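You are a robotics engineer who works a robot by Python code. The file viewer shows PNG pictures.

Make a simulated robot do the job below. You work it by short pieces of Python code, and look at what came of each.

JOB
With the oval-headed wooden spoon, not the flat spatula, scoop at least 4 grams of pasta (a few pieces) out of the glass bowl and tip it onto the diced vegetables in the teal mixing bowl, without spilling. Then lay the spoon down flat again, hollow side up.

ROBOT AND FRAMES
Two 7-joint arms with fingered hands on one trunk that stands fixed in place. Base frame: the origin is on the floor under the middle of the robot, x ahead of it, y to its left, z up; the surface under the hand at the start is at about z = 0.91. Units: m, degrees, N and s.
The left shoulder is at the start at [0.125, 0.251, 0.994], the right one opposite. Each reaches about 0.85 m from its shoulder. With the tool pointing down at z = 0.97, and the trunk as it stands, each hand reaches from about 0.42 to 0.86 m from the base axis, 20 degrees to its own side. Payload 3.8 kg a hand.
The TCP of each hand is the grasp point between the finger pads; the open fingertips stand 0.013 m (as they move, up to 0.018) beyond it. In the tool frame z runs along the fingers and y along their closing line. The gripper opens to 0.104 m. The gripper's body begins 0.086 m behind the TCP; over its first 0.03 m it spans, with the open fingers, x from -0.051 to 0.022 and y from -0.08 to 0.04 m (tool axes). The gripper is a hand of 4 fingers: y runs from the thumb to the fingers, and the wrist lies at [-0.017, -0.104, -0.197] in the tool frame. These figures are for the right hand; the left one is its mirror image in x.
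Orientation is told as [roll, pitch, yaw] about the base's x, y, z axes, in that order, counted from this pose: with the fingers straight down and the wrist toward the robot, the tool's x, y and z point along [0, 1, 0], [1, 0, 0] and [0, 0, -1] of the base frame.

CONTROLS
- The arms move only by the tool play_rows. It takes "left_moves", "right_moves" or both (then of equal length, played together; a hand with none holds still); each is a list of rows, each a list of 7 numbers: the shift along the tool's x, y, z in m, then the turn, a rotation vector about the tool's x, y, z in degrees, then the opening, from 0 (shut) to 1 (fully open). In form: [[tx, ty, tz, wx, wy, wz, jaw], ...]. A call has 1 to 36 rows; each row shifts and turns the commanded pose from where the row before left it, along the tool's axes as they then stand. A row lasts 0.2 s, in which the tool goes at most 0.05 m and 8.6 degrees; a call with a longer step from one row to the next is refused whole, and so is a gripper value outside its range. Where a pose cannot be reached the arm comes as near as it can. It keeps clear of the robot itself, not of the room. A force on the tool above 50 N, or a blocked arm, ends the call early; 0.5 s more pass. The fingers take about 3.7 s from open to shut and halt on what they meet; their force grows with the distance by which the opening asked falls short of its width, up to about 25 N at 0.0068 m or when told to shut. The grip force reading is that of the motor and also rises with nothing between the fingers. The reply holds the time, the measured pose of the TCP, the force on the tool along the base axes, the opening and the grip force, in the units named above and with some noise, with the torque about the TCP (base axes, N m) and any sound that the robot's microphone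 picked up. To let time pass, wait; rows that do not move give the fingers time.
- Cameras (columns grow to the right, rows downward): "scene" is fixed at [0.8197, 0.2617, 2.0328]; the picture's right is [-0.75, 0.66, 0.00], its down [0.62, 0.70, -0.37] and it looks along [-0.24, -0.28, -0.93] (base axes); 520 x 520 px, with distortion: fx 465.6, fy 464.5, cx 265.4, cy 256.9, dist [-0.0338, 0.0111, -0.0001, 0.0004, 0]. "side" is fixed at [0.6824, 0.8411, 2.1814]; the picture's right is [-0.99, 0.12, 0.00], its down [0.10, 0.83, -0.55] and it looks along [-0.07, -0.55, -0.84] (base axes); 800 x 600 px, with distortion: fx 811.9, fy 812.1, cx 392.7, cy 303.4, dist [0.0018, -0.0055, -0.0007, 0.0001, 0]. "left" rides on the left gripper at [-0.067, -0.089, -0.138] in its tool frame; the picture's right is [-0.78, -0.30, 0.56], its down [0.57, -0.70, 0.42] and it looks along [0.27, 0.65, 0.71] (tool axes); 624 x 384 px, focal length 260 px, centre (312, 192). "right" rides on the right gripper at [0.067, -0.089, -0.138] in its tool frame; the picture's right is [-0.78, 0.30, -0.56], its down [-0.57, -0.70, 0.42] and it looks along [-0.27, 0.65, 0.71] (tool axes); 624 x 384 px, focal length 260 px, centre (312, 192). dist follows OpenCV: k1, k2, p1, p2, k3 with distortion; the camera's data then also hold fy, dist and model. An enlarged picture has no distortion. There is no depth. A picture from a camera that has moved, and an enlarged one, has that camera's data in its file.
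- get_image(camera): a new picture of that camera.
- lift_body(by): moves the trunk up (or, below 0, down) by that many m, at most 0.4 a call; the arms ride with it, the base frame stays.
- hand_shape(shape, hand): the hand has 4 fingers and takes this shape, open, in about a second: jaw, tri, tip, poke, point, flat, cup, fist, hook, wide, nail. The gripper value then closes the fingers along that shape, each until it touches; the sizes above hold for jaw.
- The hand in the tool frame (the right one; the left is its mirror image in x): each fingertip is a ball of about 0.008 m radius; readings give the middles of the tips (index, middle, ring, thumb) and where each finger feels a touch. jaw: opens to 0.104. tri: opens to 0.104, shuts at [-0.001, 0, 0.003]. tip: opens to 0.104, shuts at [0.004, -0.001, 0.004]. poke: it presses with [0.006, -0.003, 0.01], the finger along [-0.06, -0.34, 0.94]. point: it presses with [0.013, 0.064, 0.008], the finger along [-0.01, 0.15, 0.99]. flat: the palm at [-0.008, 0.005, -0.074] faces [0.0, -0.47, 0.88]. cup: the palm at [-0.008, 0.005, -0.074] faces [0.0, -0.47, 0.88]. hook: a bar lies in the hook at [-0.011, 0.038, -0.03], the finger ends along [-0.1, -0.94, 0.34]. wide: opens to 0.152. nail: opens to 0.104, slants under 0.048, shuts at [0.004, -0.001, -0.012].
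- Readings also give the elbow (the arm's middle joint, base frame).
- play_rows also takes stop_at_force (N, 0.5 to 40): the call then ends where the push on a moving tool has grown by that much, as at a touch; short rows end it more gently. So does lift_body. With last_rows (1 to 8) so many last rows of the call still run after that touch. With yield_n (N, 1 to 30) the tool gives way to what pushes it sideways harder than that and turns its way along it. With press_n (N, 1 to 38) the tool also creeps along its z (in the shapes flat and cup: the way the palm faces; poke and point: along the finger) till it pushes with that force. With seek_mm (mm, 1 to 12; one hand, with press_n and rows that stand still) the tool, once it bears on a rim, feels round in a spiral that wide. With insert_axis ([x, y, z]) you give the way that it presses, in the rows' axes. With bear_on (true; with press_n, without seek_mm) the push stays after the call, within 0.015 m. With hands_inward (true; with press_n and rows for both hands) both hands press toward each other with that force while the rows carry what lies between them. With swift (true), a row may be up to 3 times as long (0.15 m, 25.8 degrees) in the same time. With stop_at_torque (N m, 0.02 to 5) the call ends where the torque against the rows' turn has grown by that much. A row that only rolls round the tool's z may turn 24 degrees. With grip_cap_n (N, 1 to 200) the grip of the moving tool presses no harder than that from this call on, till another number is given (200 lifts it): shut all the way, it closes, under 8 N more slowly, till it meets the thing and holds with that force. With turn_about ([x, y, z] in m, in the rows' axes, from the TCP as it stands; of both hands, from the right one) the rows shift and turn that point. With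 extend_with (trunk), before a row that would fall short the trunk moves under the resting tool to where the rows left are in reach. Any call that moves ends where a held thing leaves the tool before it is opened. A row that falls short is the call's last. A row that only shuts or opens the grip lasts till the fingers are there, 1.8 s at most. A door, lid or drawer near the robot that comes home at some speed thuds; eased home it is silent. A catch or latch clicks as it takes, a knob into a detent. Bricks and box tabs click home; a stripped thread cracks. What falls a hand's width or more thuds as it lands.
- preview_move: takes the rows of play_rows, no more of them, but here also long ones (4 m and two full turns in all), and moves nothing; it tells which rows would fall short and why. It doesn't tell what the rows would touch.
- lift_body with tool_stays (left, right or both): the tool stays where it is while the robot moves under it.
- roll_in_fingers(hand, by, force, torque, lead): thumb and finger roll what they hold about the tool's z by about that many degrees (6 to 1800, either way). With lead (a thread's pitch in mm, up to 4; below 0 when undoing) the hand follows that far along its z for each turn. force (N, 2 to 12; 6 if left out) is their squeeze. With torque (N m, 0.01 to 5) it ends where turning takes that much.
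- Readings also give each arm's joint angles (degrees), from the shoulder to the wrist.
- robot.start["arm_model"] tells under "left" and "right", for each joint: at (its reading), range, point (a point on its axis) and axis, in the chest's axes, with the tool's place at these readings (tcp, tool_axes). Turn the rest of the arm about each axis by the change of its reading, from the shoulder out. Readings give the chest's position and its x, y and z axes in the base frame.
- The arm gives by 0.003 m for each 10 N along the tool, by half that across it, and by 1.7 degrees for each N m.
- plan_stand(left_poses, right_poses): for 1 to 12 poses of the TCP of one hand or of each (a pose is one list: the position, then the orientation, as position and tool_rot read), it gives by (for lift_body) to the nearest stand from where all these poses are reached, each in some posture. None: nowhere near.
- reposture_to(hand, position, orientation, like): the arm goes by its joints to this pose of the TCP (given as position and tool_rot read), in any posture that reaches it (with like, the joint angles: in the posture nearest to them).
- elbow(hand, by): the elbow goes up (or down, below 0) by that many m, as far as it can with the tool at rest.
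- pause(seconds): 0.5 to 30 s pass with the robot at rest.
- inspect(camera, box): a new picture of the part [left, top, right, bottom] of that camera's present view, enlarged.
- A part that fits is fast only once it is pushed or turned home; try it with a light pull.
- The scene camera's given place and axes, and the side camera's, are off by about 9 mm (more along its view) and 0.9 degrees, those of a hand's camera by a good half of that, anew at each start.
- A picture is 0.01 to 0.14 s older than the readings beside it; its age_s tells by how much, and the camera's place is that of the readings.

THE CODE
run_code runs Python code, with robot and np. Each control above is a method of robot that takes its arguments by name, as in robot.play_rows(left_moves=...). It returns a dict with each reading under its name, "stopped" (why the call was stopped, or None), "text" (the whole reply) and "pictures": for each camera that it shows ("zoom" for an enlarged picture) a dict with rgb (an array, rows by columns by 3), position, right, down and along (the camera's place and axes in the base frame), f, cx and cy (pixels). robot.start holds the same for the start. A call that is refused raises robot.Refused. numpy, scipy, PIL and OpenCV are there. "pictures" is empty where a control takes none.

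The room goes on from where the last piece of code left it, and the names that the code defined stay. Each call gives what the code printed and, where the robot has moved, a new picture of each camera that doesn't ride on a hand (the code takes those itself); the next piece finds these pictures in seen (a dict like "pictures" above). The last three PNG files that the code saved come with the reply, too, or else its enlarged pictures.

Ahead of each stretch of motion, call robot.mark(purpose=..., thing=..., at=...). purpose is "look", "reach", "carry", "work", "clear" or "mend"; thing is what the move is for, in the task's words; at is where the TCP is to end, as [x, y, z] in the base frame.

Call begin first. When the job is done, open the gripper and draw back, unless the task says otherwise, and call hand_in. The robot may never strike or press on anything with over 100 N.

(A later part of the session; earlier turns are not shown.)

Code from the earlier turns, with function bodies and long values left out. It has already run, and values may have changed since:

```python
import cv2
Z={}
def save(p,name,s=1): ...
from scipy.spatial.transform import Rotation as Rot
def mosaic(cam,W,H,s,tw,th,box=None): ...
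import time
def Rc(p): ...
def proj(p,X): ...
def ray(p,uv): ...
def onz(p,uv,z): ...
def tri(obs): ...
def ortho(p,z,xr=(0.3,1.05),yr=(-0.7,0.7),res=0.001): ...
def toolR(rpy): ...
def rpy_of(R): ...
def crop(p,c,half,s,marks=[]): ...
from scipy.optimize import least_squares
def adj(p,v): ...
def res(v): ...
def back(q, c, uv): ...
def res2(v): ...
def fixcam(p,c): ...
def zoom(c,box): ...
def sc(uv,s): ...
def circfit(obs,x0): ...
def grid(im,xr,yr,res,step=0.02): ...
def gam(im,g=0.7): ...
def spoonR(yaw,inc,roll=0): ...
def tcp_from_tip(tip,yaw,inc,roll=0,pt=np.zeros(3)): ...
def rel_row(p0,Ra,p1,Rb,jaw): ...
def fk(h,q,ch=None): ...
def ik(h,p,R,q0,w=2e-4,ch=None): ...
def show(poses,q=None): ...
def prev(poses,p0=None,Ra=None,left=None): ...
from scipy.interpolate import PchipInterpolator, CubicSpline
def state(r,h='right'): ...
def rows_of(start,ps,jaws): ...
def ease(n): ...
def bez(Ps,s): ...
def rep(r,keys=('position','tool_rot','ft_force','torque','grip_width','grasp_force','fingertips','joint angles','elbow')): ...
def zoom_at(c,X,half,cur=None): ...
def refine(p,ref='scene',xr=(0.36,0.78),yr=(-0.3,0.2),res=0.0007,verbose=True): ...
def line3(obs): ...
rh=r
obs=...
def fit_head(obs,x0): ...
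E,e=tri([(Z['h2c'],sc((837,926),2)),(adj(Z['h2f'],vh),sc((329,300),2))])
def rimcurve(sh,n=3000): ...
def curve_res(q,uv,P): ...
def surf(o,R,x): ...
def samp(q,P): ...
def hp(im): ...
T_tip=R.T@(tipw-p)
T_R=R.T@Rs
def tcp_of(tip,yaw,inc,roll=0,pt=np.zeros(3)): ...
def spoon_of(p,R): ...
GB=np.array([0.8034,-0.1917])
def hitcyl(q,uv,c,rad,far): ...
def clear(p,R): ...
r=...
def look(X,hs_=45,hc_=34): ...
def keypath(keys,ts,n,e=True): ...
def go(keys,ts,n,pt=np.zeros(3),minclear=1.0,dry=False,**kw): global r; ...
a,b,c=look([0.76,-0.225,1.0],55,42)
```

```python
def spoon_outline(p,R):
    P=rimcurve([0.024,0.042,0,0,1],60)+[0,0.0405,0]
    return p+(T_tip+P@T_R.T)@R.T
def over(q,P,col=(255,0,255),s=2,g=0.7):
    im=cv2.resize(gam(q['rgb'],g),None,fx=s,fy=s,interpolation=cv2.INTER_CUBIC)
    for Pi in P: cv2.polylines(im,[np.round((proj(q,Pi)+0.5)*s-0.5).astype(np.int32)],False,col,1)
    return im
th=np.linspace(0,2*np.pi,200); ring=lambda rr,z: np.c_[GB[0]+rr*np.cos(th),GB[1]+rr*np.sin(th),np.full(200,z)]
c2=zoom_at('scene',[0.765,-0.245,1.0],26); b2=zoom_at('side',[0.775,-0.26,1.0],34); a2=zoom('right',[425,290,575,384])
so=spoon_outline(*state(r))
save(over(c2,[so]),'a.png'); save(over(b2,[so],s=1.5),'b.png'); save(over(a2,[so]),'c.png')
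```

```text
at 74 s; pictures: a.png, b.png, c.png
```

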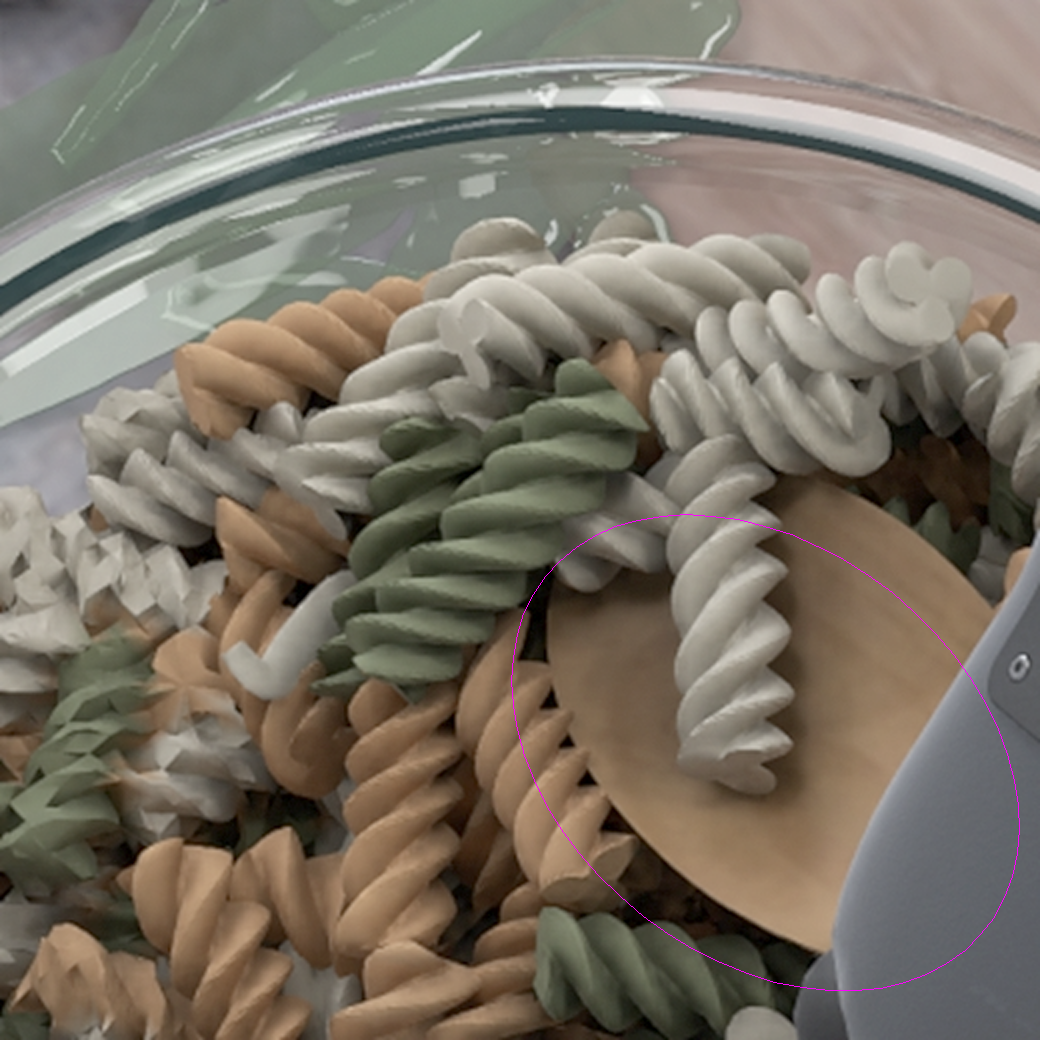

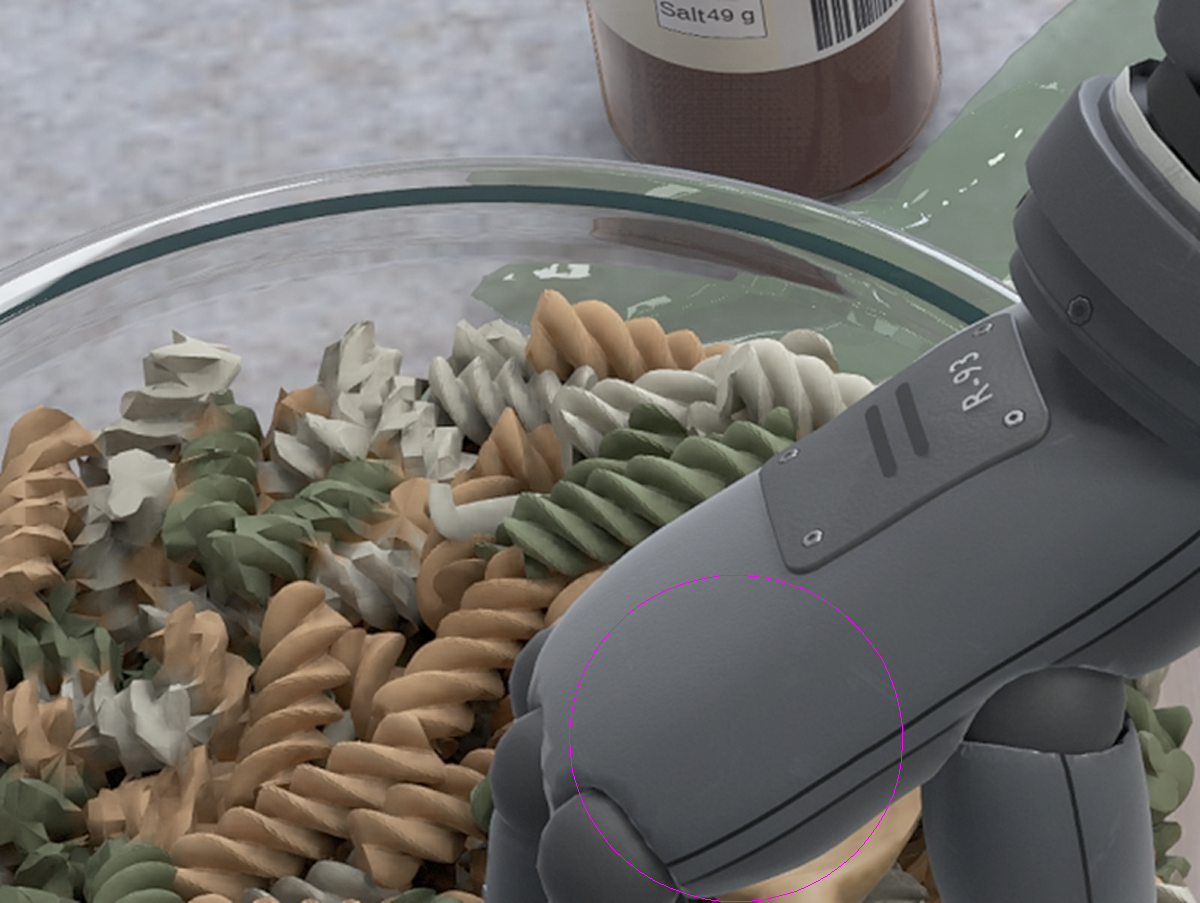

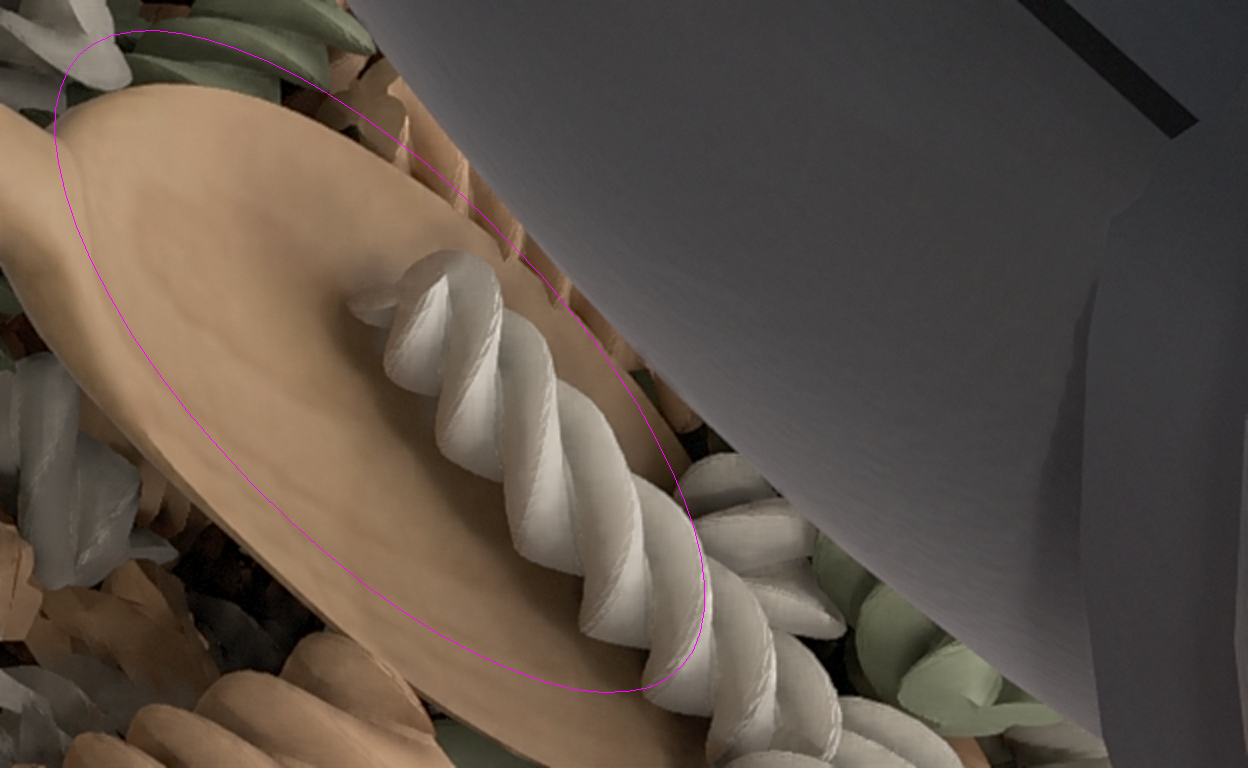

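```python
SH=[0.0241,0.0422,0.0176,0.0006,2.6]
def fit_pose(obs,x0,pri=None):
    def f(x):
        P=x[:3]+(rimcurve(SH)+[0,0.0405,0])@spoonR(*x[3:6]).T
        return np.r_[np.concatenate([curve_res(q,np.array(uv,float),P) for q,uv in obs])/0.0005,(x[:3]-x0[:3])/0.01,(x[3:]-x0[3:])/[3,3,8]]
    s=least_squares(f,x0,x_scale=[.001]*3+[1]*3); return s.x,np.round(np.abs(s.fun).max(),1)
t_,e_=spoon_of(*state(r))
ob=[(c2,sc([(547,640),(570,730),(625,815),(700,880),(800,942),(830,484),(900,522),(970,582)],2)),(a2,sc([(170,84),(270,101),(370,152),(470,220),(680,445),(530,763),(420,693),(290,590),(180,478),(105,370),(75,200)],2))]
print(np.r_[t_,e_],fit_pose(ob,np.r_[t_,e_]))
for n_,u1,u2 in[('green far end',(400,665),(530,545)),('green near end',(585,385),(775,428)),('white wall',(475,330),(745,372)),('orange wall',(200,375),(545,320)),('white2',(300,470),(578,415)),('squig',(240,660),(440,495)),('orange side',(395,820),(460,660))]:
    X,e=tri([(c2,sc(u1,2)),(b2,sc(u2,1.5))]); print(n_,X,'r %.3f'%np.linalg.norm(X[:2]-GB),e)
for n_,u1,u2 in[('dish piece',(730,745),(450,300)),('tip piece',(600,555),(740,505)),('green',(480,530),(930,660))]:
    X,e=tri([(c2,sc(u1,2)),(a2,sc(u2,2))]); print(n_,X,e)
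xr,yr=(0.68,0.85),(-0.32,-0.13)
save(grid(gam(ortho(c,0.998,xr,yr,0.0002)[0]),xr,yr,0.0002),'a.png')
```

```text
[ 0.7628 -0.2479  0.9851  3.272  14.7576  0.1292] (array([ 0.7546, -0.2502,  0.9879,  1.191 , 12.4494,  3.0922]), np.float64(2.6))
green far end [ 0.7874 -0.2409  1.0046] r 0.052 [0.3, 0.3]
green near end [ 0.7504 -0.2523  1.0121] r 0.080 [0.1, 0.1]
white wall [ 0.7551 -0.2707  1.0044] r 0.093 [0.4, 0.4]
orange wall [ 0.7837 -0.2896  0.9997] r 0.100 [0.2, 0.2]
white2 [ 0.7808 -0.2746  0.9945] r 0.086 [0.5, 0.5]
squig [ 0.8008 -0.2559  1.0006] r 0.064 [0.1, 0.1]
orange side [ 0.7992 -0.2307  0.9928] r 0.039 [0.6, 0.6]
dish piece [ 0.7633 -0.2091  1.0028] [0.8, 0.8]
tip piece [ 0.7604 -0.241   0.9979] [0.8, 0.8]
green [ 0.7647 -0.2645  0.9855] [7.0, 7.0]
at 74 s; pictures: a.png
```

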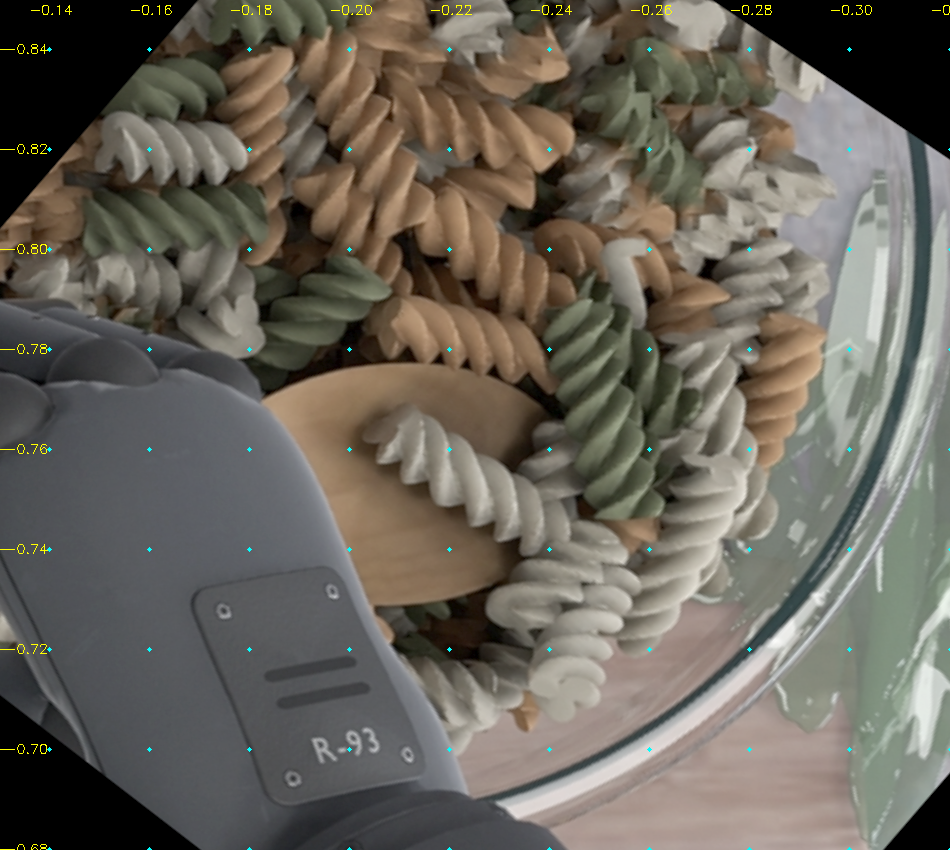

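```python
ph,Rh=state(rh); T_tip0,T_R0=T_tip.copy(),T_R.copy()
camh={k:Z['h2z'][k] for k in('position','right','down','along')}
Eend=Rh.T@(E-ph)
def inhand(q,uv,qe=None,ue=None):
    q=dict(q,**camh); g=np.array([0,0,0.0015])
    def mk(x):
        Rr=Rot.from_rotvec(np.radians(x[:3])).as_matrix()
        return g+Rr@(T_tip0-g+T_R0[:,1]*x[3]*0.001),Rr@T_R0,g+Rr@(Eend-g+T_R0[:,1]*x[3]*0.001)
    def f(x):
        t,Rr,en=mk(x); P=ph+(t+(rimcurve(SH)+[0,0.0405,0])@Rr.T)@Rh.T
        out=[curve_res(q,np.array(uv,float),P)/0.0004,x/[10,5,5,3]]
        if qe is not None:
            qq=dict(qe,**camh); off=proj(qq,E)[0]-sc((329,300),2)
            out.append((proj(qq,ph+Rh@en)[0]-off-ue)/0.5)
        return np.concatenate(out)
    s=least_squares(f,np.zeros(4),diff_step=None,x_scale=1); print('in-hand change',s.x,np.abs(s.fun).max()); return mk(s.x)[:2]
inhand(*obs[0],Z['h2f'],sc((329,300),2))
T_tip,T_R=inhand(*ob[1],a,sc((335,303),2))
print(spoon_of(*state(r)))
vv=refine(a,xr=(0.6,1.05),yr=(-0.15,0.35))
```

```text
in-hand change [-0.5621  0.1742 -0.3173 -0.7277] 3.2666358522640486
in-hand change [-2.9002 -1.7991  0.2226 -0.7357] 2.9902522177208097
(array([ 0.7604, -0.2499,  0.9899]), array([ 2.5148, 13.1697,  2.8853]))
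n 57 1156 shift [1.9067 0.063  0.8761] [ 0.0812 -0.137   0.0484] med 0.2494277120040911
at 74 s; pictures: none, as the robot has not moved
```

```python
ps=go([(0.766,-0.259,0.991,4.5,12.5,0.5),(0.771,-0.268,0.997,6.5,10,-1.5)],[1,2],6)
a,b,c=look([0.765,-0.245,1.0],45,30)
```

```text
clear [  9.6 121.2   2.7 211.2]
rows 6 max step 0.0037 m 1.49 deg
every row is in reach
stopped None clock 78.8
clock: 78.8
right_position: [0.7472, -0.0904, 1.0294]
right_tool_rot: [18.2, -1.5, 9.5]
right_ft_force: [-1.0, 0.0, -0.9]
right_torque: [0.05, 0.01, -0.01]
right_grip_width: 0.0052
right_grasp_force: 20.0
right_shape: jaw
right_fingertips: [[0.0076, 0.0109, 0.0043], [-0.0108, 0.0103, 0.0042], [-0.03, 0.0092, 0.0014], [0.0001, -0.0126, 0.0031]]
right_touch: [[0.0077, 0.0056, 0.0041], [-0.0107, 0.0037, 0.0033], [-0.0303, 0.0027, -0.0002], [0.0006, -0.0061, 0.003]]
right_joint angles: [125.3, 21.4, -82.0, 58.8, 91.6, -69.9, 36.6]
right_elbow: [0.4219, -0.3402, 1.0959]
right joints allow a turn about the tool's z of: [60.0, -50.0]
trunk travel left (down, up): [-0.149, 0.607]
chest position: [0.1105, 0.0018, 0.9974]
(array([ 0.7695, -0.2674,  0.9984]), array([ 6.5068, 10.3798, -1.6953]))
at 80 s; pictures: scene, side, a.png, b.png, c.png
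```

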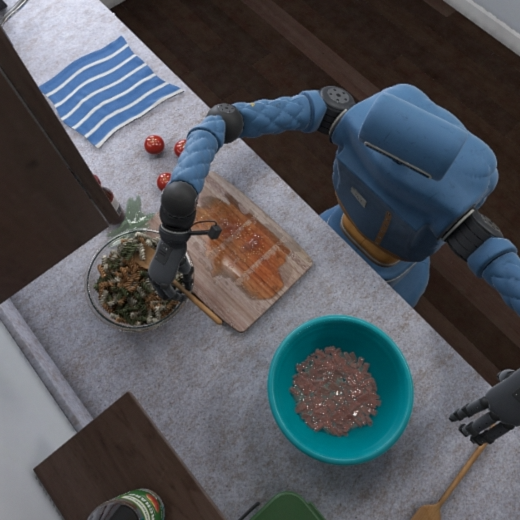

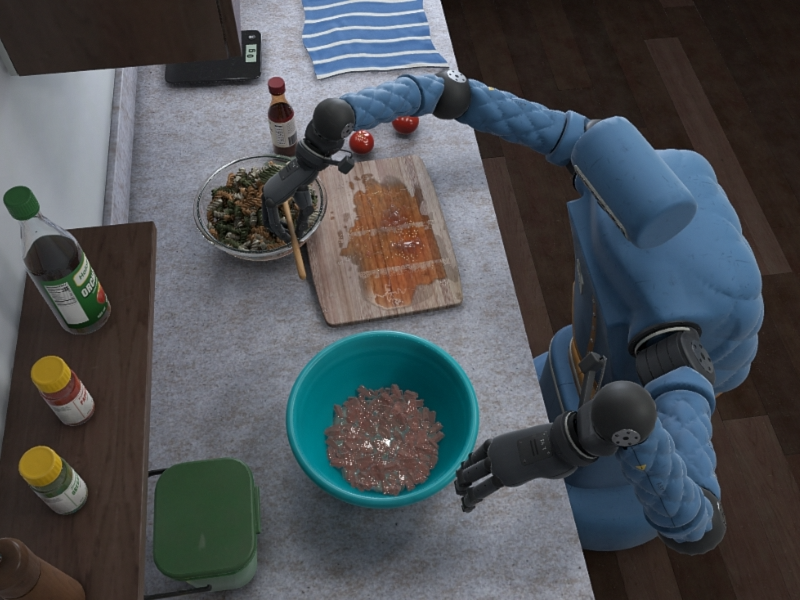

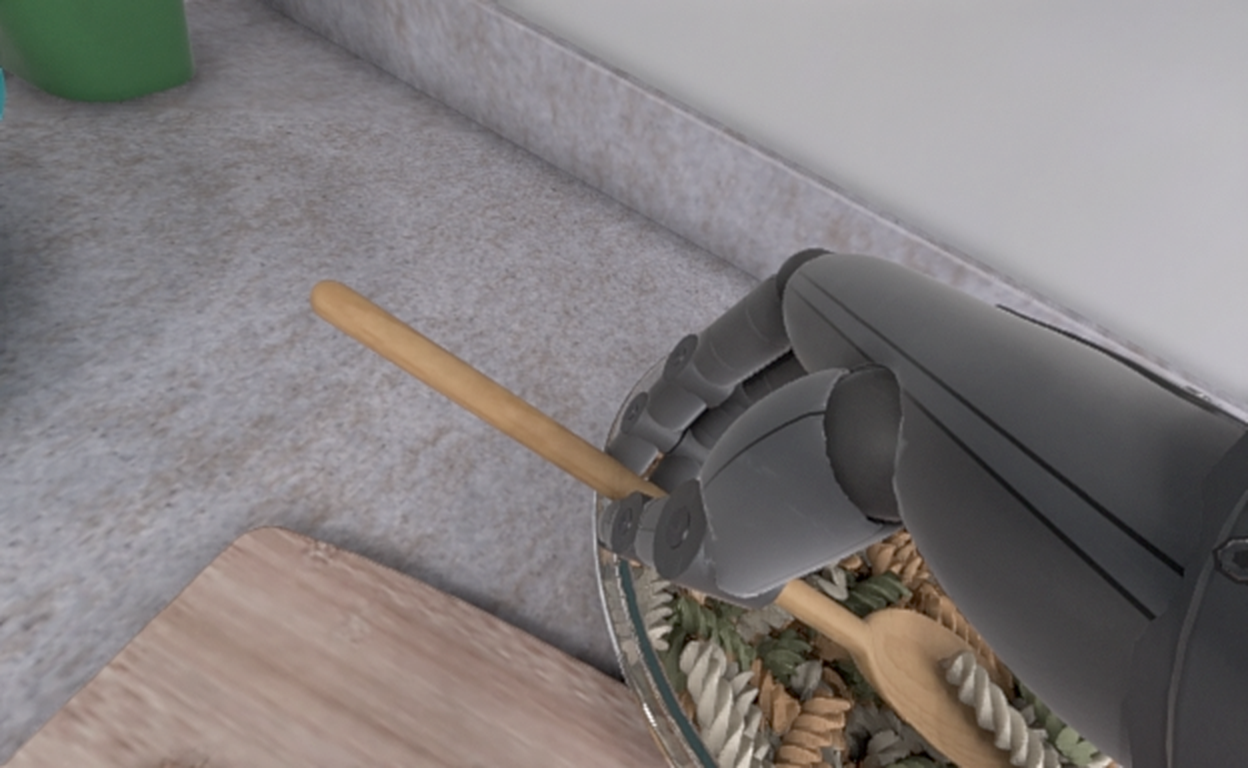

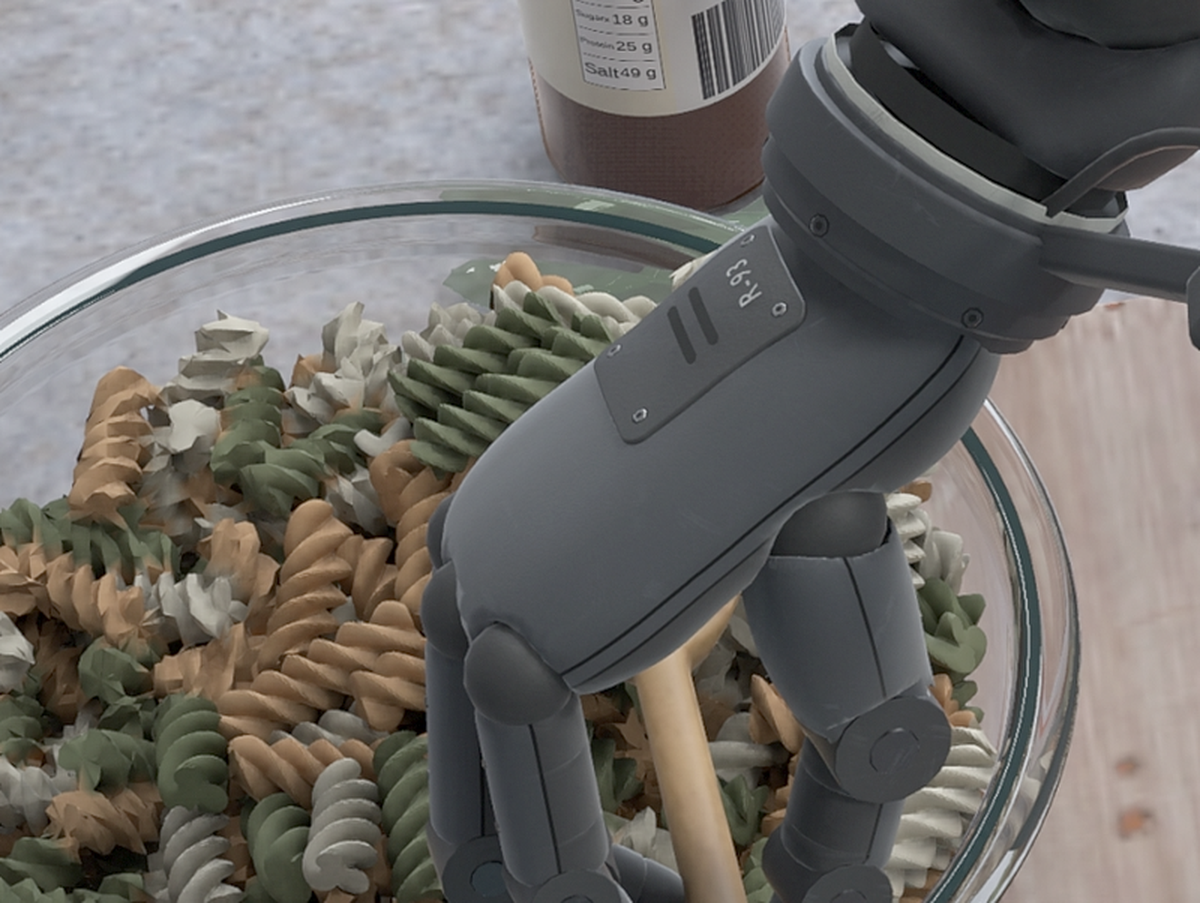

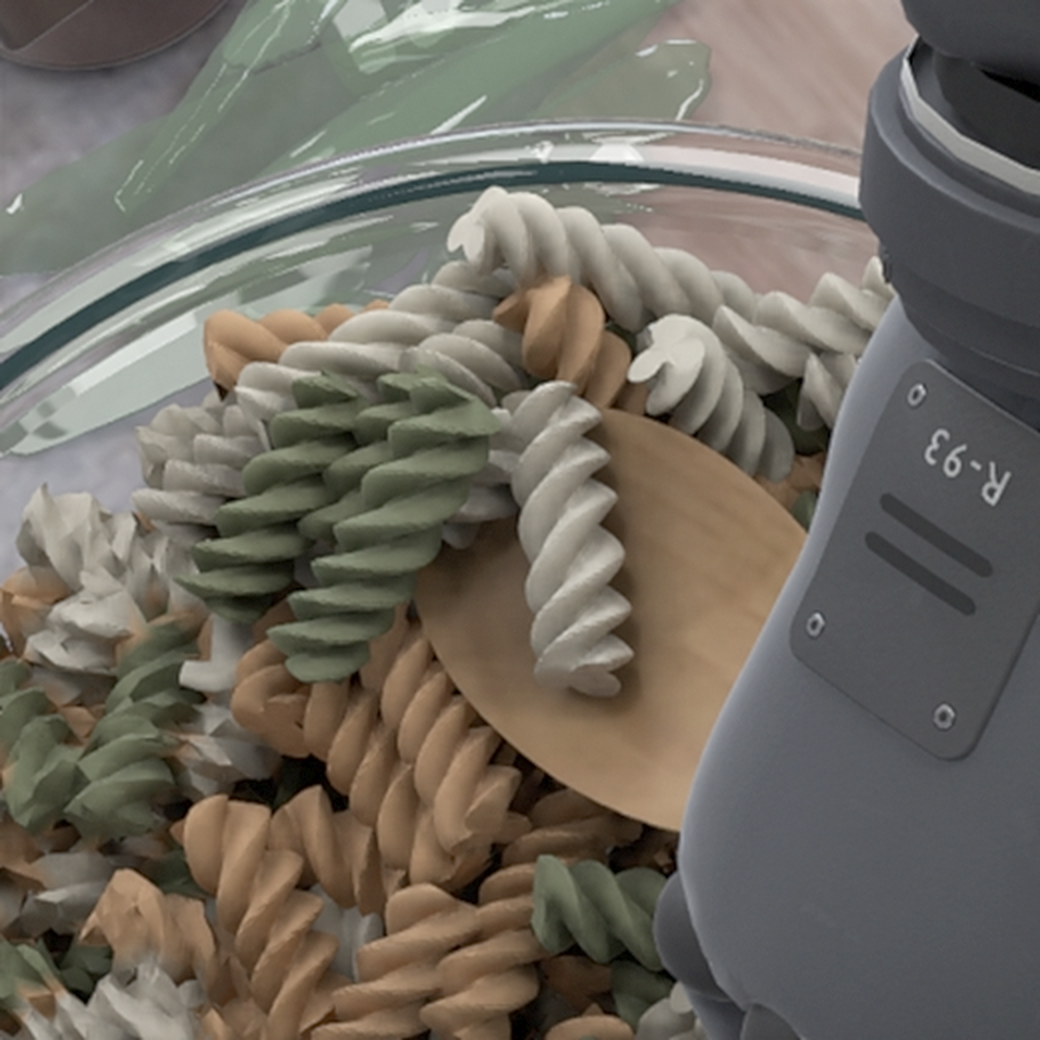

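```python
for n_,u1,u2 in[('green1 far',(320,655),(440,455)),('green2 far',(225,590),(410,392)),('green2 near',(330,395),(520,315)),('white wall end',(470,232),(683,275)),('white2',(262,385),(512,297)),('orange',(225,345),(517,270))]:
    X,e=tri([(c,sc(u1,2)),(b,sc(u2,1.5))]); print(n_,X,'r %.3f'%np.linalg.norm(X[:2]-GB),e)
c3=zoom_at('scene',[0.79,-0.22,1.0],42)
xr,yr=(0.68,0.90),(-0.32,-0.10)
im=grid(gam(ortho(c3,1.0,xr,yr,0.0002)[0]),xr,yr,0.0002)
so=spoon_outline(*state(r)); cv2.polylines(im,[np.round(np.c_[(yr[1]-so[:,1]),(xr[1]-so[:,0])]/0.0002).astype(np.int32)],True,(255,0,255),1)
save(im,'a.png')
a2=zoom('right',[425,290,575,384]); save(gam(a2['rgb']),'b.png',2)
```

```text
green1 far [ 0.7973 -0.2512  0.999 ] r 0.060 [0.3, 0.3]
green2 far [ 0.8019 -0.2662  1.0015] r 0.075 [0.0, 0.0]
green2 near [ 0.7769 -0.2741  1.0127] r 0.087 [2.0, 2.0]
white wall end [ 0.7465 -0.285   1.0074] r 0.109 [0.4, 0.4]
white2 [ 0.7808 -0.2871  1.0033] r 0.098 [0.0, 0.0]
orange [ 0.7804 -0.2978  0.9992] r 0.109 [0.6, 0.6]
at 84 s; pictures: a.png, b.png
```

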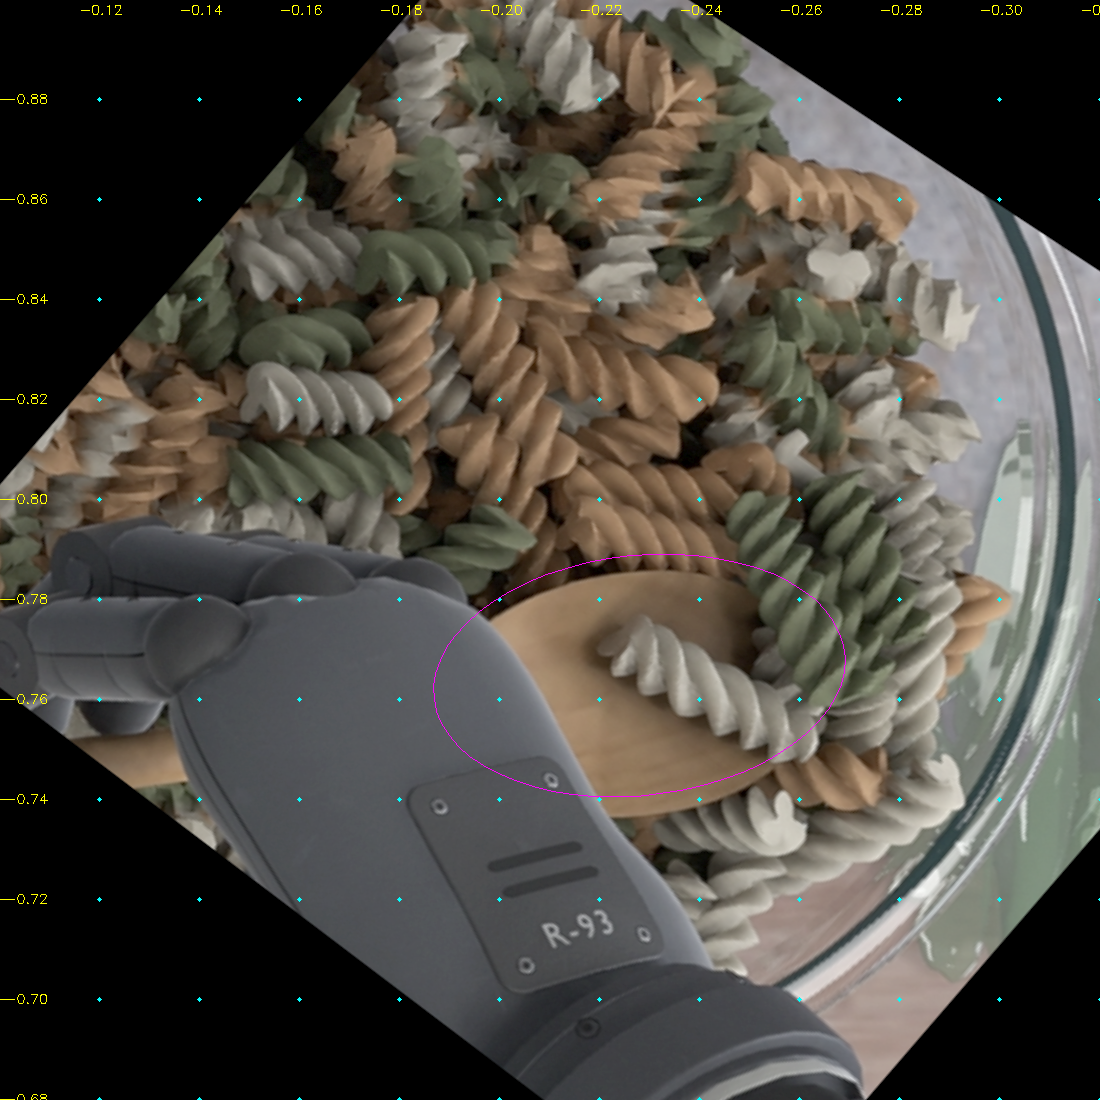

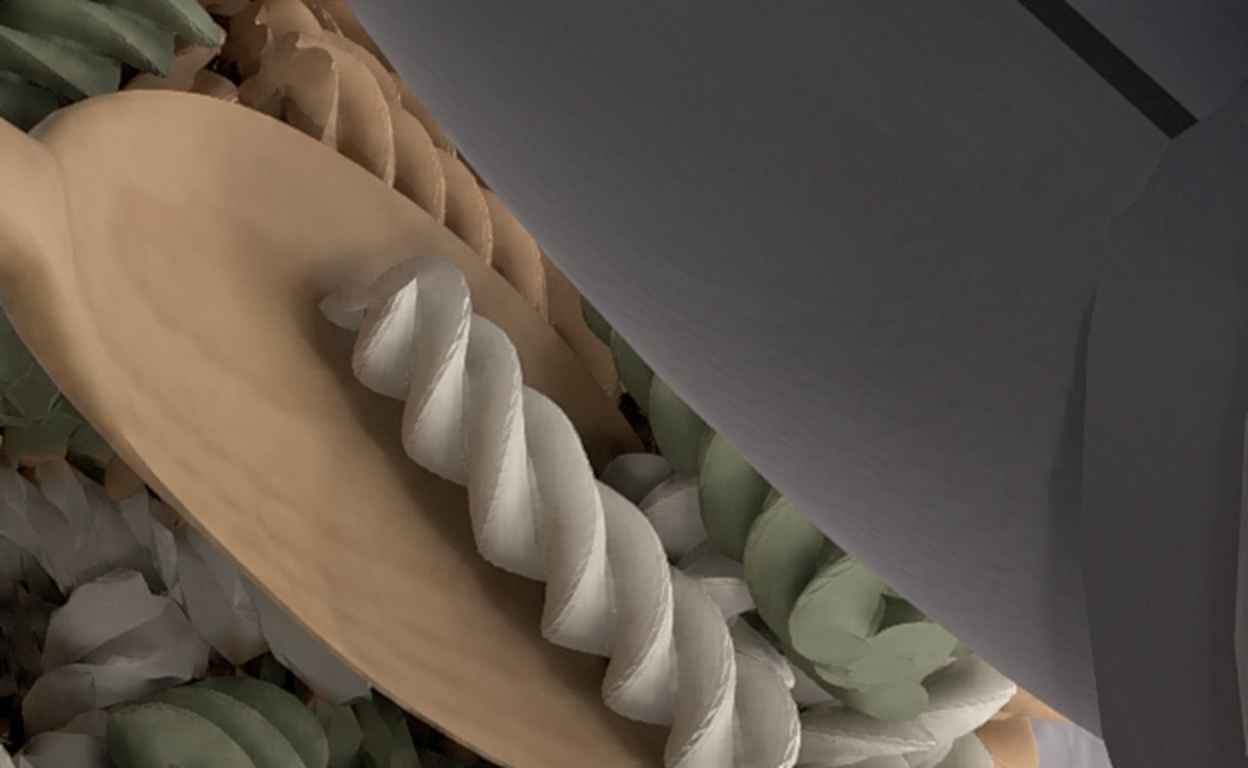

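```python
import os
print(os.cpu_count())
t=time.time(); A_=np.random.rand(300,3)
for i in range(10000): B_=np.einsum('ij,ij->i',A_,A_)
print((time.time()-t)/10000)
```

```text
2
3.6576032638549807e-06
at 84 s; pictures: none, as the robot has not moved
```

```python
src='''
import numpy as np
from scipy.spatial import cKDTree
from scipy.spatial.transform import Rotation as Rot
from scipy.interpolate import PchipInterpolator
F=np.float32
RAD=F(6.0); HL=F(15.0); GRAV=9810.0; DT=8e-4; K=F(9e4); KT=F(4e4); CN=F(130.)   # mm units, unit mass; origin bowl centre, z-900
def dot(a,b): return a[0]*b[0]+a[1]*b[1]+a[2]*b[2]
def cross(a,b): return np.array([a[1]*b[2]-a[2]*b[1],a[2]*b[0]-a[0]*b[2],a[0]*b[1]-a[1]*b[0]])
def tk(a,i): return a.take(i,axis=1)
def sR(e): return Rot.from_euler('ZXY',np.c_[e[:,0],e[:,1],-e[:,2]],degrees=True).as_matrix()
SS=np.linspace(-1,1,7).astype(F)*HL
def bed(px,py):
    dx,dy=px+50,py+8; d=np.sqrt(dx*dx+dy*dy)+1e-3; s=np.clip((d-55)/45,0,1)
    h=76.5+9*s*s*(3-2*s); g=9*6*s*(1-s)/45
    return h,g*dx/d,g*dy/d
def sim(X,U,traj,T,mu=0.7,mus=0.7,roll=0.1,th=2.0):
    # X,U: (W,N,3); traj: list of functions t->[tipx,tipy,tipz,yaw,inc,roll]
    W,N,_=X.shape; M=W*N
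    x=np.ascontiguousarray(X.reshape(M,3).T,F); u=np.ascontiguousarray(U.reshape(M,3).T,F); v=np.zeros_like(x); w=np.zeros_like(x)
    wid=np.repeat(np.arange(W),N); ns=int(T/DT); ts=np.arange(ns+1)*DT
    KS=np.array([f(ts) for f in traj]); RR=sR(KS[...,3:].reshape(-1,3)).reshape(W,ns+1,3,3)
    OO=KS[...,:3]+RR[...,1]*40.5
    VV=(np.diff(OO,axis=1)/DT).transpose(1,2,0).astype(F).copy()
    dR=np.einsum('wtij,wtkj->wtik',RR[:,1:],RR[:,:-1]); WW=(np.stack([dR[...,2,1],dR[...,0,2],dR[...,1,0]],-1)/DT).transpose(1,2,0).astype(F).copy()
    RR=RR.transpose(1,2,3,0).reshape(ns+1,9,W).astype(F).copy(); OO=OO.transpose(1,2,0).astype(F).copy()
    keys=np.zeros(0,np.int64); hist=np.zeros((3,0),F); spilled=np.zeros(M,bool)
    for st in range(ns):
        R=RR[st]; O=OO[st]
        def g_pair(i,j,e):
            xi,xj,ui,uj=tk(x,i),tk(x,j),tk(u,i),tk(u,j); r=xi-xj; b=dot(ui,uj); c=dot(ui,r); f=dot(uj,r)
            s=np.clip((b*f-c-F(0.015)*c)/(F(1.03)-b*b),-HL,HL); t=np.clip(b*s+f,-HL,HL); s=np.clip(b*t-c,-HL,HL)
            ai,aj=ui*s,uj*t; d=r+ai-aj; L=np.sqrt(dot(d,d))+F(1e-6)
            return 2*RAD-L,d/L,ai,aj
        def g_bed(i,s):
            a=tk(u,i)*s; p=tk(x,i)+a; h,gx,gy=bed(p[0],p[1]); q=1/np.sqrt(1+gx*gx+gy*gy)
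            return RAD-(p[2]-h)*q,np.array([-gx*q,-gy*q,q]),a
        def g_wall(i,s):
            a=tk(u,i)*s; p=tk(x,i)+a; r=np.sqrt(p[0]**2+p[1]**2)+F(1e-3); dr,dz=r-120,p[2]-104.5
            t=np.minimum(dr*0.447+dz*0.894,0); dr=dr-t*0.447; dz=dz-t*0.894; L=np.sqrt(dr*dr+dz*dz)+F(1e-6)
            return RAD+4-L,np.array([dr*p[0]/r,dr*p[1]/r,dz])/L,a
        def g_sp(i,s):
            a=tk(u,i)*s; ww=wid[i]; d=tk(x,i)+a-tk(O,ww); r=tk(R,ww)
            px=r[0]*d[0]+r[3]*d[1]+r[6]*d[2]; py=r[1]*d[0]+r[4]*d[1]+r[7]*d[2]; pz=r[2]*d[0]+r[5]*d[1]+r[8]*d[2]+th
            A2,B2=(24-th*.7)**2,(41.5-th*.7)**2; qx,qy=px,py
            for it in range(2):
                rho=np.maximum(np.sqrt(qx*qx/A2+qy*qy/B2),1); ex,ey=qx/rho,qy/rho
                dz=pz-5.5*(ex*ex/A2+ey*ey/B2-1); qx=px+dz*11*ex/A2*0.9; qy=py+dz*11*ey/B2*0.9
            lam=np.zeros_like(qx)
            for it in range(2):
                ex,ey=qx*A2/(A2+lam),qy*B2/(B2+lam); e1,e2=ex*ex/A2,ey*ey/B2; g=e1+e2+F(1e-9)
                lam=np.maximum(lam+(np.sqrt(g)-1)*g/(e1/(A2+lam)+e2/(B2+lam)+F(1e-12)),0)
            ex,ey=qx*A2/(A2+lam),qy*B2/(B2+lam)
            nx,ny,nz=px-ex,py-ey,pz-5.5*(ex*ex/A2+ey*ey/B2-1); L=np.sqrt(nx*nx+ny*ny+nz*nz)+F(1e-6)
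            n=np.array([r[0]*nx+r[1]*ny+r[2]*nz,r[3]*nx+r[4]*ny+r[5]*nz,r[6]*nx+r[7]*ny+r[8]*nz])/L
            return RAD+th-L,n,a,d
        if st%25==0:
            out=(np.hypot(x[0],x[1])>130)&~spilled; spilled|=out
            x[:,spilled]=np.array([[0],[0],[1000.]])+np.array([[0],[0],[60.]])*np.where(spilled)[0]; v[:,spilled]=0
            P=x.T.astype(float); P[:,0]+=wid*400
            pr=cKDTree(P).query_pairs(45,output_type='ndarray'); pi,pj=pr[:,0],pr[:,1]; m=g_pair(pi,pj,0)[0]>-2.5; pi,pj=pi[m],pj[m]
            ii=np.repeat(np.arange(M),2); kk=np.tile([0,6],M)
            m=g_bed(ii,SS[kk])[0]>-3; bi,bk=ii[m],kk[m]; m=g_wall(ii,SS[kk])[0]>-3; wi,wk=ii[m],kk[m]
            d=x-tk(O,wid); near=np.where(dot(d,d)<70**2)[0]; ii=np.repeat(near,7); kk=np.tile(np.arange(7),len(near))
            m=g_sp(ii,SS[kk])[0]>-3; si,sk=ii[m],kk[m]
            nk=np.r_[pi.astype(np.int64)*(M+30)+pj,bi*(M+30)+M+bk,wi*(M+30)+M+8+wk,si*(M+30)+M+16+sk]
            nh=np.zeros((3,len(nk)),F)
            if len(keys):
                o=np.argsort(keys); p=np.clip(np.searchsorted(keys[o],nk),0,len(keys)-1); hit=keys[o][p]==nk; nh[:,hit]=hist[:,o[p[hit]]]
            keys,hist=nk,nh; I=np.r_[pi,bi,wi,si]; n1=len(pi); n3=len(I)-len(si)
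            MU=np.r_[np.full(n3,mu,F),np.full(len(si),mus,F)]; bs,ws,ss=SS[bk],SS[wk],SS[sk]; IJ=np.r_[I,pj]; sw=wid[si]
            KK=np.r_[np.ones(n3,F),np.full(len(si),0.6,F)]
        p1,n_1,a1,aj=g_pair(pi,pj,0); p2,n_2,a2=g_bed(bi,bs); p3,n_3,a3=g_wall(wi,ws); p4,n_4,a4,d4=g_sp(si,ss)
        pen=np.concatenate([p1,p2,p3,p4]); n=np.concatenate([n_1,n_2,n_3,n_4],1); a=np.concatenate([a1,a2,a3,a4],1)-n*RAD; aj=aj+n_1*RAD
        vr=tk(v,I)+cross(tk(w,I),a); vr[:,:n1]-=tk(v,pj)+cross(tk(w,pj),aj); vr[:,n3:]-=tk(VV[st],sw)+cross(tk(WW[st],sw),d4-n_4*RAD)
        vn=dot(vr,n); fn=np.maximum(K*pen-CN*vn,0)*(pen>0)*KK
        hist+=vr*F(DT); hist-=n*dot(hist,n); hl=np.sqrt(dot(hist,hist))+F(1e-9); hist*=np.minimum(1,MU*fn/(KT*hl))
        f=n*fn-KT*hist
        fa=np.concatenate([f,-f[:,:n1]],1); ta=cross(np.concatenate([a,aj],1),fa)
        Fx=np.array([np.bincount(IJ,fa[k],M) for k in range(3)],F); Tq=np.array([np.bincount(IJ,ta[k],M) for k in range(3)],F)
        Nn=np.bincount(IJ,np.concatenate([fn,fn[:n1]]),M).astype(F)
        Fx[2]-=GRAV; v+=Fx*F(DT); v*=F(1-6*DT)
        w+=(Tq/140+u*dot(Tq,u)*(1/45-1/140))*F(DT); w*=F(1-10*DT)
        wa=dot(w,u); lim=roll*RAD*Nn/45*F(DT); w-=u*np.clip(wa,-lim,lim)
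        x+=v*F(DT); u+=cross(w,u)*F(DT); u/=np.sqrt(dot(u,u))
    return x.T.reshape(W,N,3).copy(),u.T.reshape(W,N,3).copy(),spilled.reshape(W,N)
def path(keys,ts):
    f=PchipInterpolator(ts,np.array(keys,float)); return lambda t: f(np.clip(t,0,ts[-1]))
'''
open('dem.py','w').write(src)
import importlib,sys; sys.path.insert(0,'.'); import dem; importlib.reload(dem)
rng=np.random.default_rng(1); Wn,Np=16,46
X0=np.zeros((Wn,Np,3)); U0=np.zeros((Wn,Np,3))
for w_ in range(Wn):
    k=0
    while k<Np:
        q_=rng.uniform(-100,100,2)
        if np.hypot(*q_)<88 and np.hypot(q_[0]+55,q_[1]+10)<88:
            an=rng.uniform(0,np.pi); uu=np.array([np.cos(an),np.sin(an),0]); z=93
            while k and np.min(np.linalg.norm((np.r_[q_,z]+dem.SS[:,None]*uu)[:,None]-(X0[w_,:k,None]+U0[w_,:k,None]*dem.SS[None,:,None]).reshape(-1,3)[None],axis=2))<12.5: z+=2
            X0[w_,k]=[*q_,z]; U0[w_,k]=uu; k+=1
t=time.time()
far=dem.path([[0,0,400,0,0,0]]*2,[0,1])
X1,U1,sp_=dem.sim(X0,U0,[far]*Wn,0.8); print(time.time()-t,sp_.sum(),np.percentile(X1[...,2],[5,25,50,75,95]))
```

```text
0.41263699531555176 141 [   82.4229    86.9145    92.7392   143.7825 31583.0508]
at 84 s; pictures: none, as the robot has not moved
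```

```python
src=src.replace('DT=8e-4','DT=5e-4').replace('CN=F(130.)','CN=F(60.)')
open('dem.py','w').write(src); importlib.reload(dem)
t=time.time()
X1,U1,sp_=dem.sim(X0,U0,[far]*Wn,1.0); print(time.time()-t,sp_.sum(),np.percentile(X0[...,2],[5,50,95]),np.percentile(X1[...,2],[5,25,50,75,95]))
def mm(k): return [(k[0]-GB[0])*1000,(k[1]-GB[1])*1000,(k[2]-0.9)*1000,*k[3:]]
first=[mm(k) for k in [(0.757,-0.132,1.02,0,33,0),(0.756,-0.132,0.9935,0,37,0),(0.754,-0.150,0.9865,0,33,0),(0.752,-0.173,0.984,0,26.5,0),(0.752,-0.218,0.985,0,17.5,3),(0.757,-0.25,0.989,2.5,13,3),(0.766,-0.267,0.998,6.5,10.4,-1.7)]]
t=time.time()
X2,U2,sp2=dem.sim(X1,U1,[dem.path(first,[0,0.3,0.6,0.9,1.5,2.0,2.4])]*Wn,2.6); print(time.time()-t,sp2.sum(1))
kl=[first[-1],mm((0.768,-0.267,1.012,6.5,5,0)),mm((0.77,-0.26,1.045,6.5,-2,0))]
X3,U3,sp3=dem.sim(X2,U2,[dem.path(kl,[0,0.4,0.9])]*Wn,1.3); print(((X3[...,2]>135)&(X3[...,2]<200)).sum(1))
def draw(X,U,k=None):
    ims=[]
    for x_,u_ in zip(X,U):
        im=np.full((390,390,3),255,np.uint8); P=lambda q:(int(195-q[1]*1.5),int(195-q[0]*1.5))
        cv2.circle(im,(195,195),177,(0,0,0),1)
        for i in np.argsort(x_[:,2]):
            if x_[i,2]>300: continue
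            col=tuple(int(v_) for v_ in cv2.applyColorMap(np.uint8([[np.clip((x_[i,2]-78)*8,0,255)]]),cv2.COLORMAP_JET)[0,0,::-1])
            cv2.line(im,P(x_[i]-15*u_[i]),P(x_[i]+15*u_[i]),(0,0,0),19); cv2.line(im,P(x_[i]-15*u_[i]),P(x_[i]+15*u_[i]),col,15)
        if k is not None:
            o=np.array(k[:3])+(rimcurve([24,42,0,0,1],40)+[0,40.5,0])@spoonR(*k[3:]).T
            cv2.polylines(im,[np.array([P(q) for q in o])],True,(255,0,255),2)
        ims.append(im)
    return np.hstack(ims)
save(np.vstack([draw(X1[:4],U1[:4]),draw(X2[:4],U2[:4],first[-1]),draw(X3[:4],U3[:4],kl[-1])]),'a.png')
```

```text
Traceback (most recent call last):
  File "code54", line 3, in <module>
    open('dem.py','w').write(src); importlib.reload(dem)
                                   ~~~~~~~~~~~~~~~~^^^^^
ImportError: module dem not in sys.modules
at 84 s; pictures: none, as the robot has not moved
```

```python
sys.path.insert(0,'.'); import dem; print(dem.DT)
t=time.time()
X1,U1,sp_=dem.sim(X0,U0,[far]*Wn,1.0); print(time.time()-t,sp_.sum(),np.percentile(X0[...,2],[5,50,95]),np.percentile(X1[...,2],[5,25,50,75,95]))
def mm(k): return [(k[0]-GB[0])*1000,(k[1]-GB[1])*1000,(k[2]-0.9)*1000,*k[3:]]
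first=[mm(k) for k in [(0.757,-0.132,1.02,0,33,0),(0.756,-0.132,0.9935,0,37,0),(0.754,-0.150,0.9865,0,33,0),(0.752,-0.173,0.984,0,26.5,0),(0.752,-0.218,0.985,0,17.5,3),(0.757,-0.25,0.989,2.5,13,3),(0.766,-0.267,0.998,6.5,10.4,-1.7)]]
t=time.time()
X2,U2,sp2=dem.sim(X1,U1,[dem.path(first,[0,0.3,0.6,0.9,1.5,2.0,2.4])]*Wn,2.6); print(time.time()-t,sp2.sum(1))
kl=[first[-1],mm((0.768,-0.267,1.012,6.5,5,0)),mm((0.77,-0.26,1.045,6.5,-2,0))]
X3,U3,sp3=dem.sim(X2,U2,[dem.path(kl,[0,0.4,0.9])]*Wn,1.3); print(((X3[...,2]>135)&(X3[...,2]<200)).sum(1))
def draw(X,U,k=None):
    ims=[]
    for x_,u_ in zip(X,U):
        im=np.full((390,390,3),255,np.uint8); P=lambda q:(int(195-q[1]*1.5),int(195-q[0]*1.5))
        cv2.circle(im,(195,195),177,(0,0,0),1)
        for i in np.argsort(x_[:,2]):
            if x_[i,2]>300: continue
            col=tuple(int(v_) for v_ in cv2.applyColorMap(np.uint8([[np.clip((x_[i,2]-78)*8,0,255)]]),cv2.COLORMAP_JET)[0,0,::-1])
            cv2.line(im,P(x_[i]-15*u_[i]),P(x_[i]+15*u_[i]),(0,0,0),19); cv2.line(im,P(x_[i]-15*u_[i]),P(x_[i]+15*u_[i]),col,15)
        if k is not None:
            o=np.array(k[:3])+(rimcurve([24,42,0,0,1],40)+[0,40.5,0])@spoonR(*k[3:]).T
            cv2.polylines(im,[np.array([P(q) for q in o])],True,(255,0,255),2)
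        ims.append(im)
    return np.hstack(ims)
save(np.vstack([draw(X1[:4],U1[:4]),draw(X2[:4],U2[:4],first[-1]),draw(X3[:4],U3[:4],kl[-1])]),'a.png')
```

```text
0.0005
0.9225959777832031 17 [ 93. 117. 167.] [ 82.3669  84.7359  89.8501  94.1216 101.7972]
2.7850778102874756 [0 0 0 0 0 0 0 0 0 0 0 0 0 0 0 0]
[1 0 2 1 3 3 1 2 3 2 3 1 0 1 1 3]
at 84 s; pictures: a.png
```

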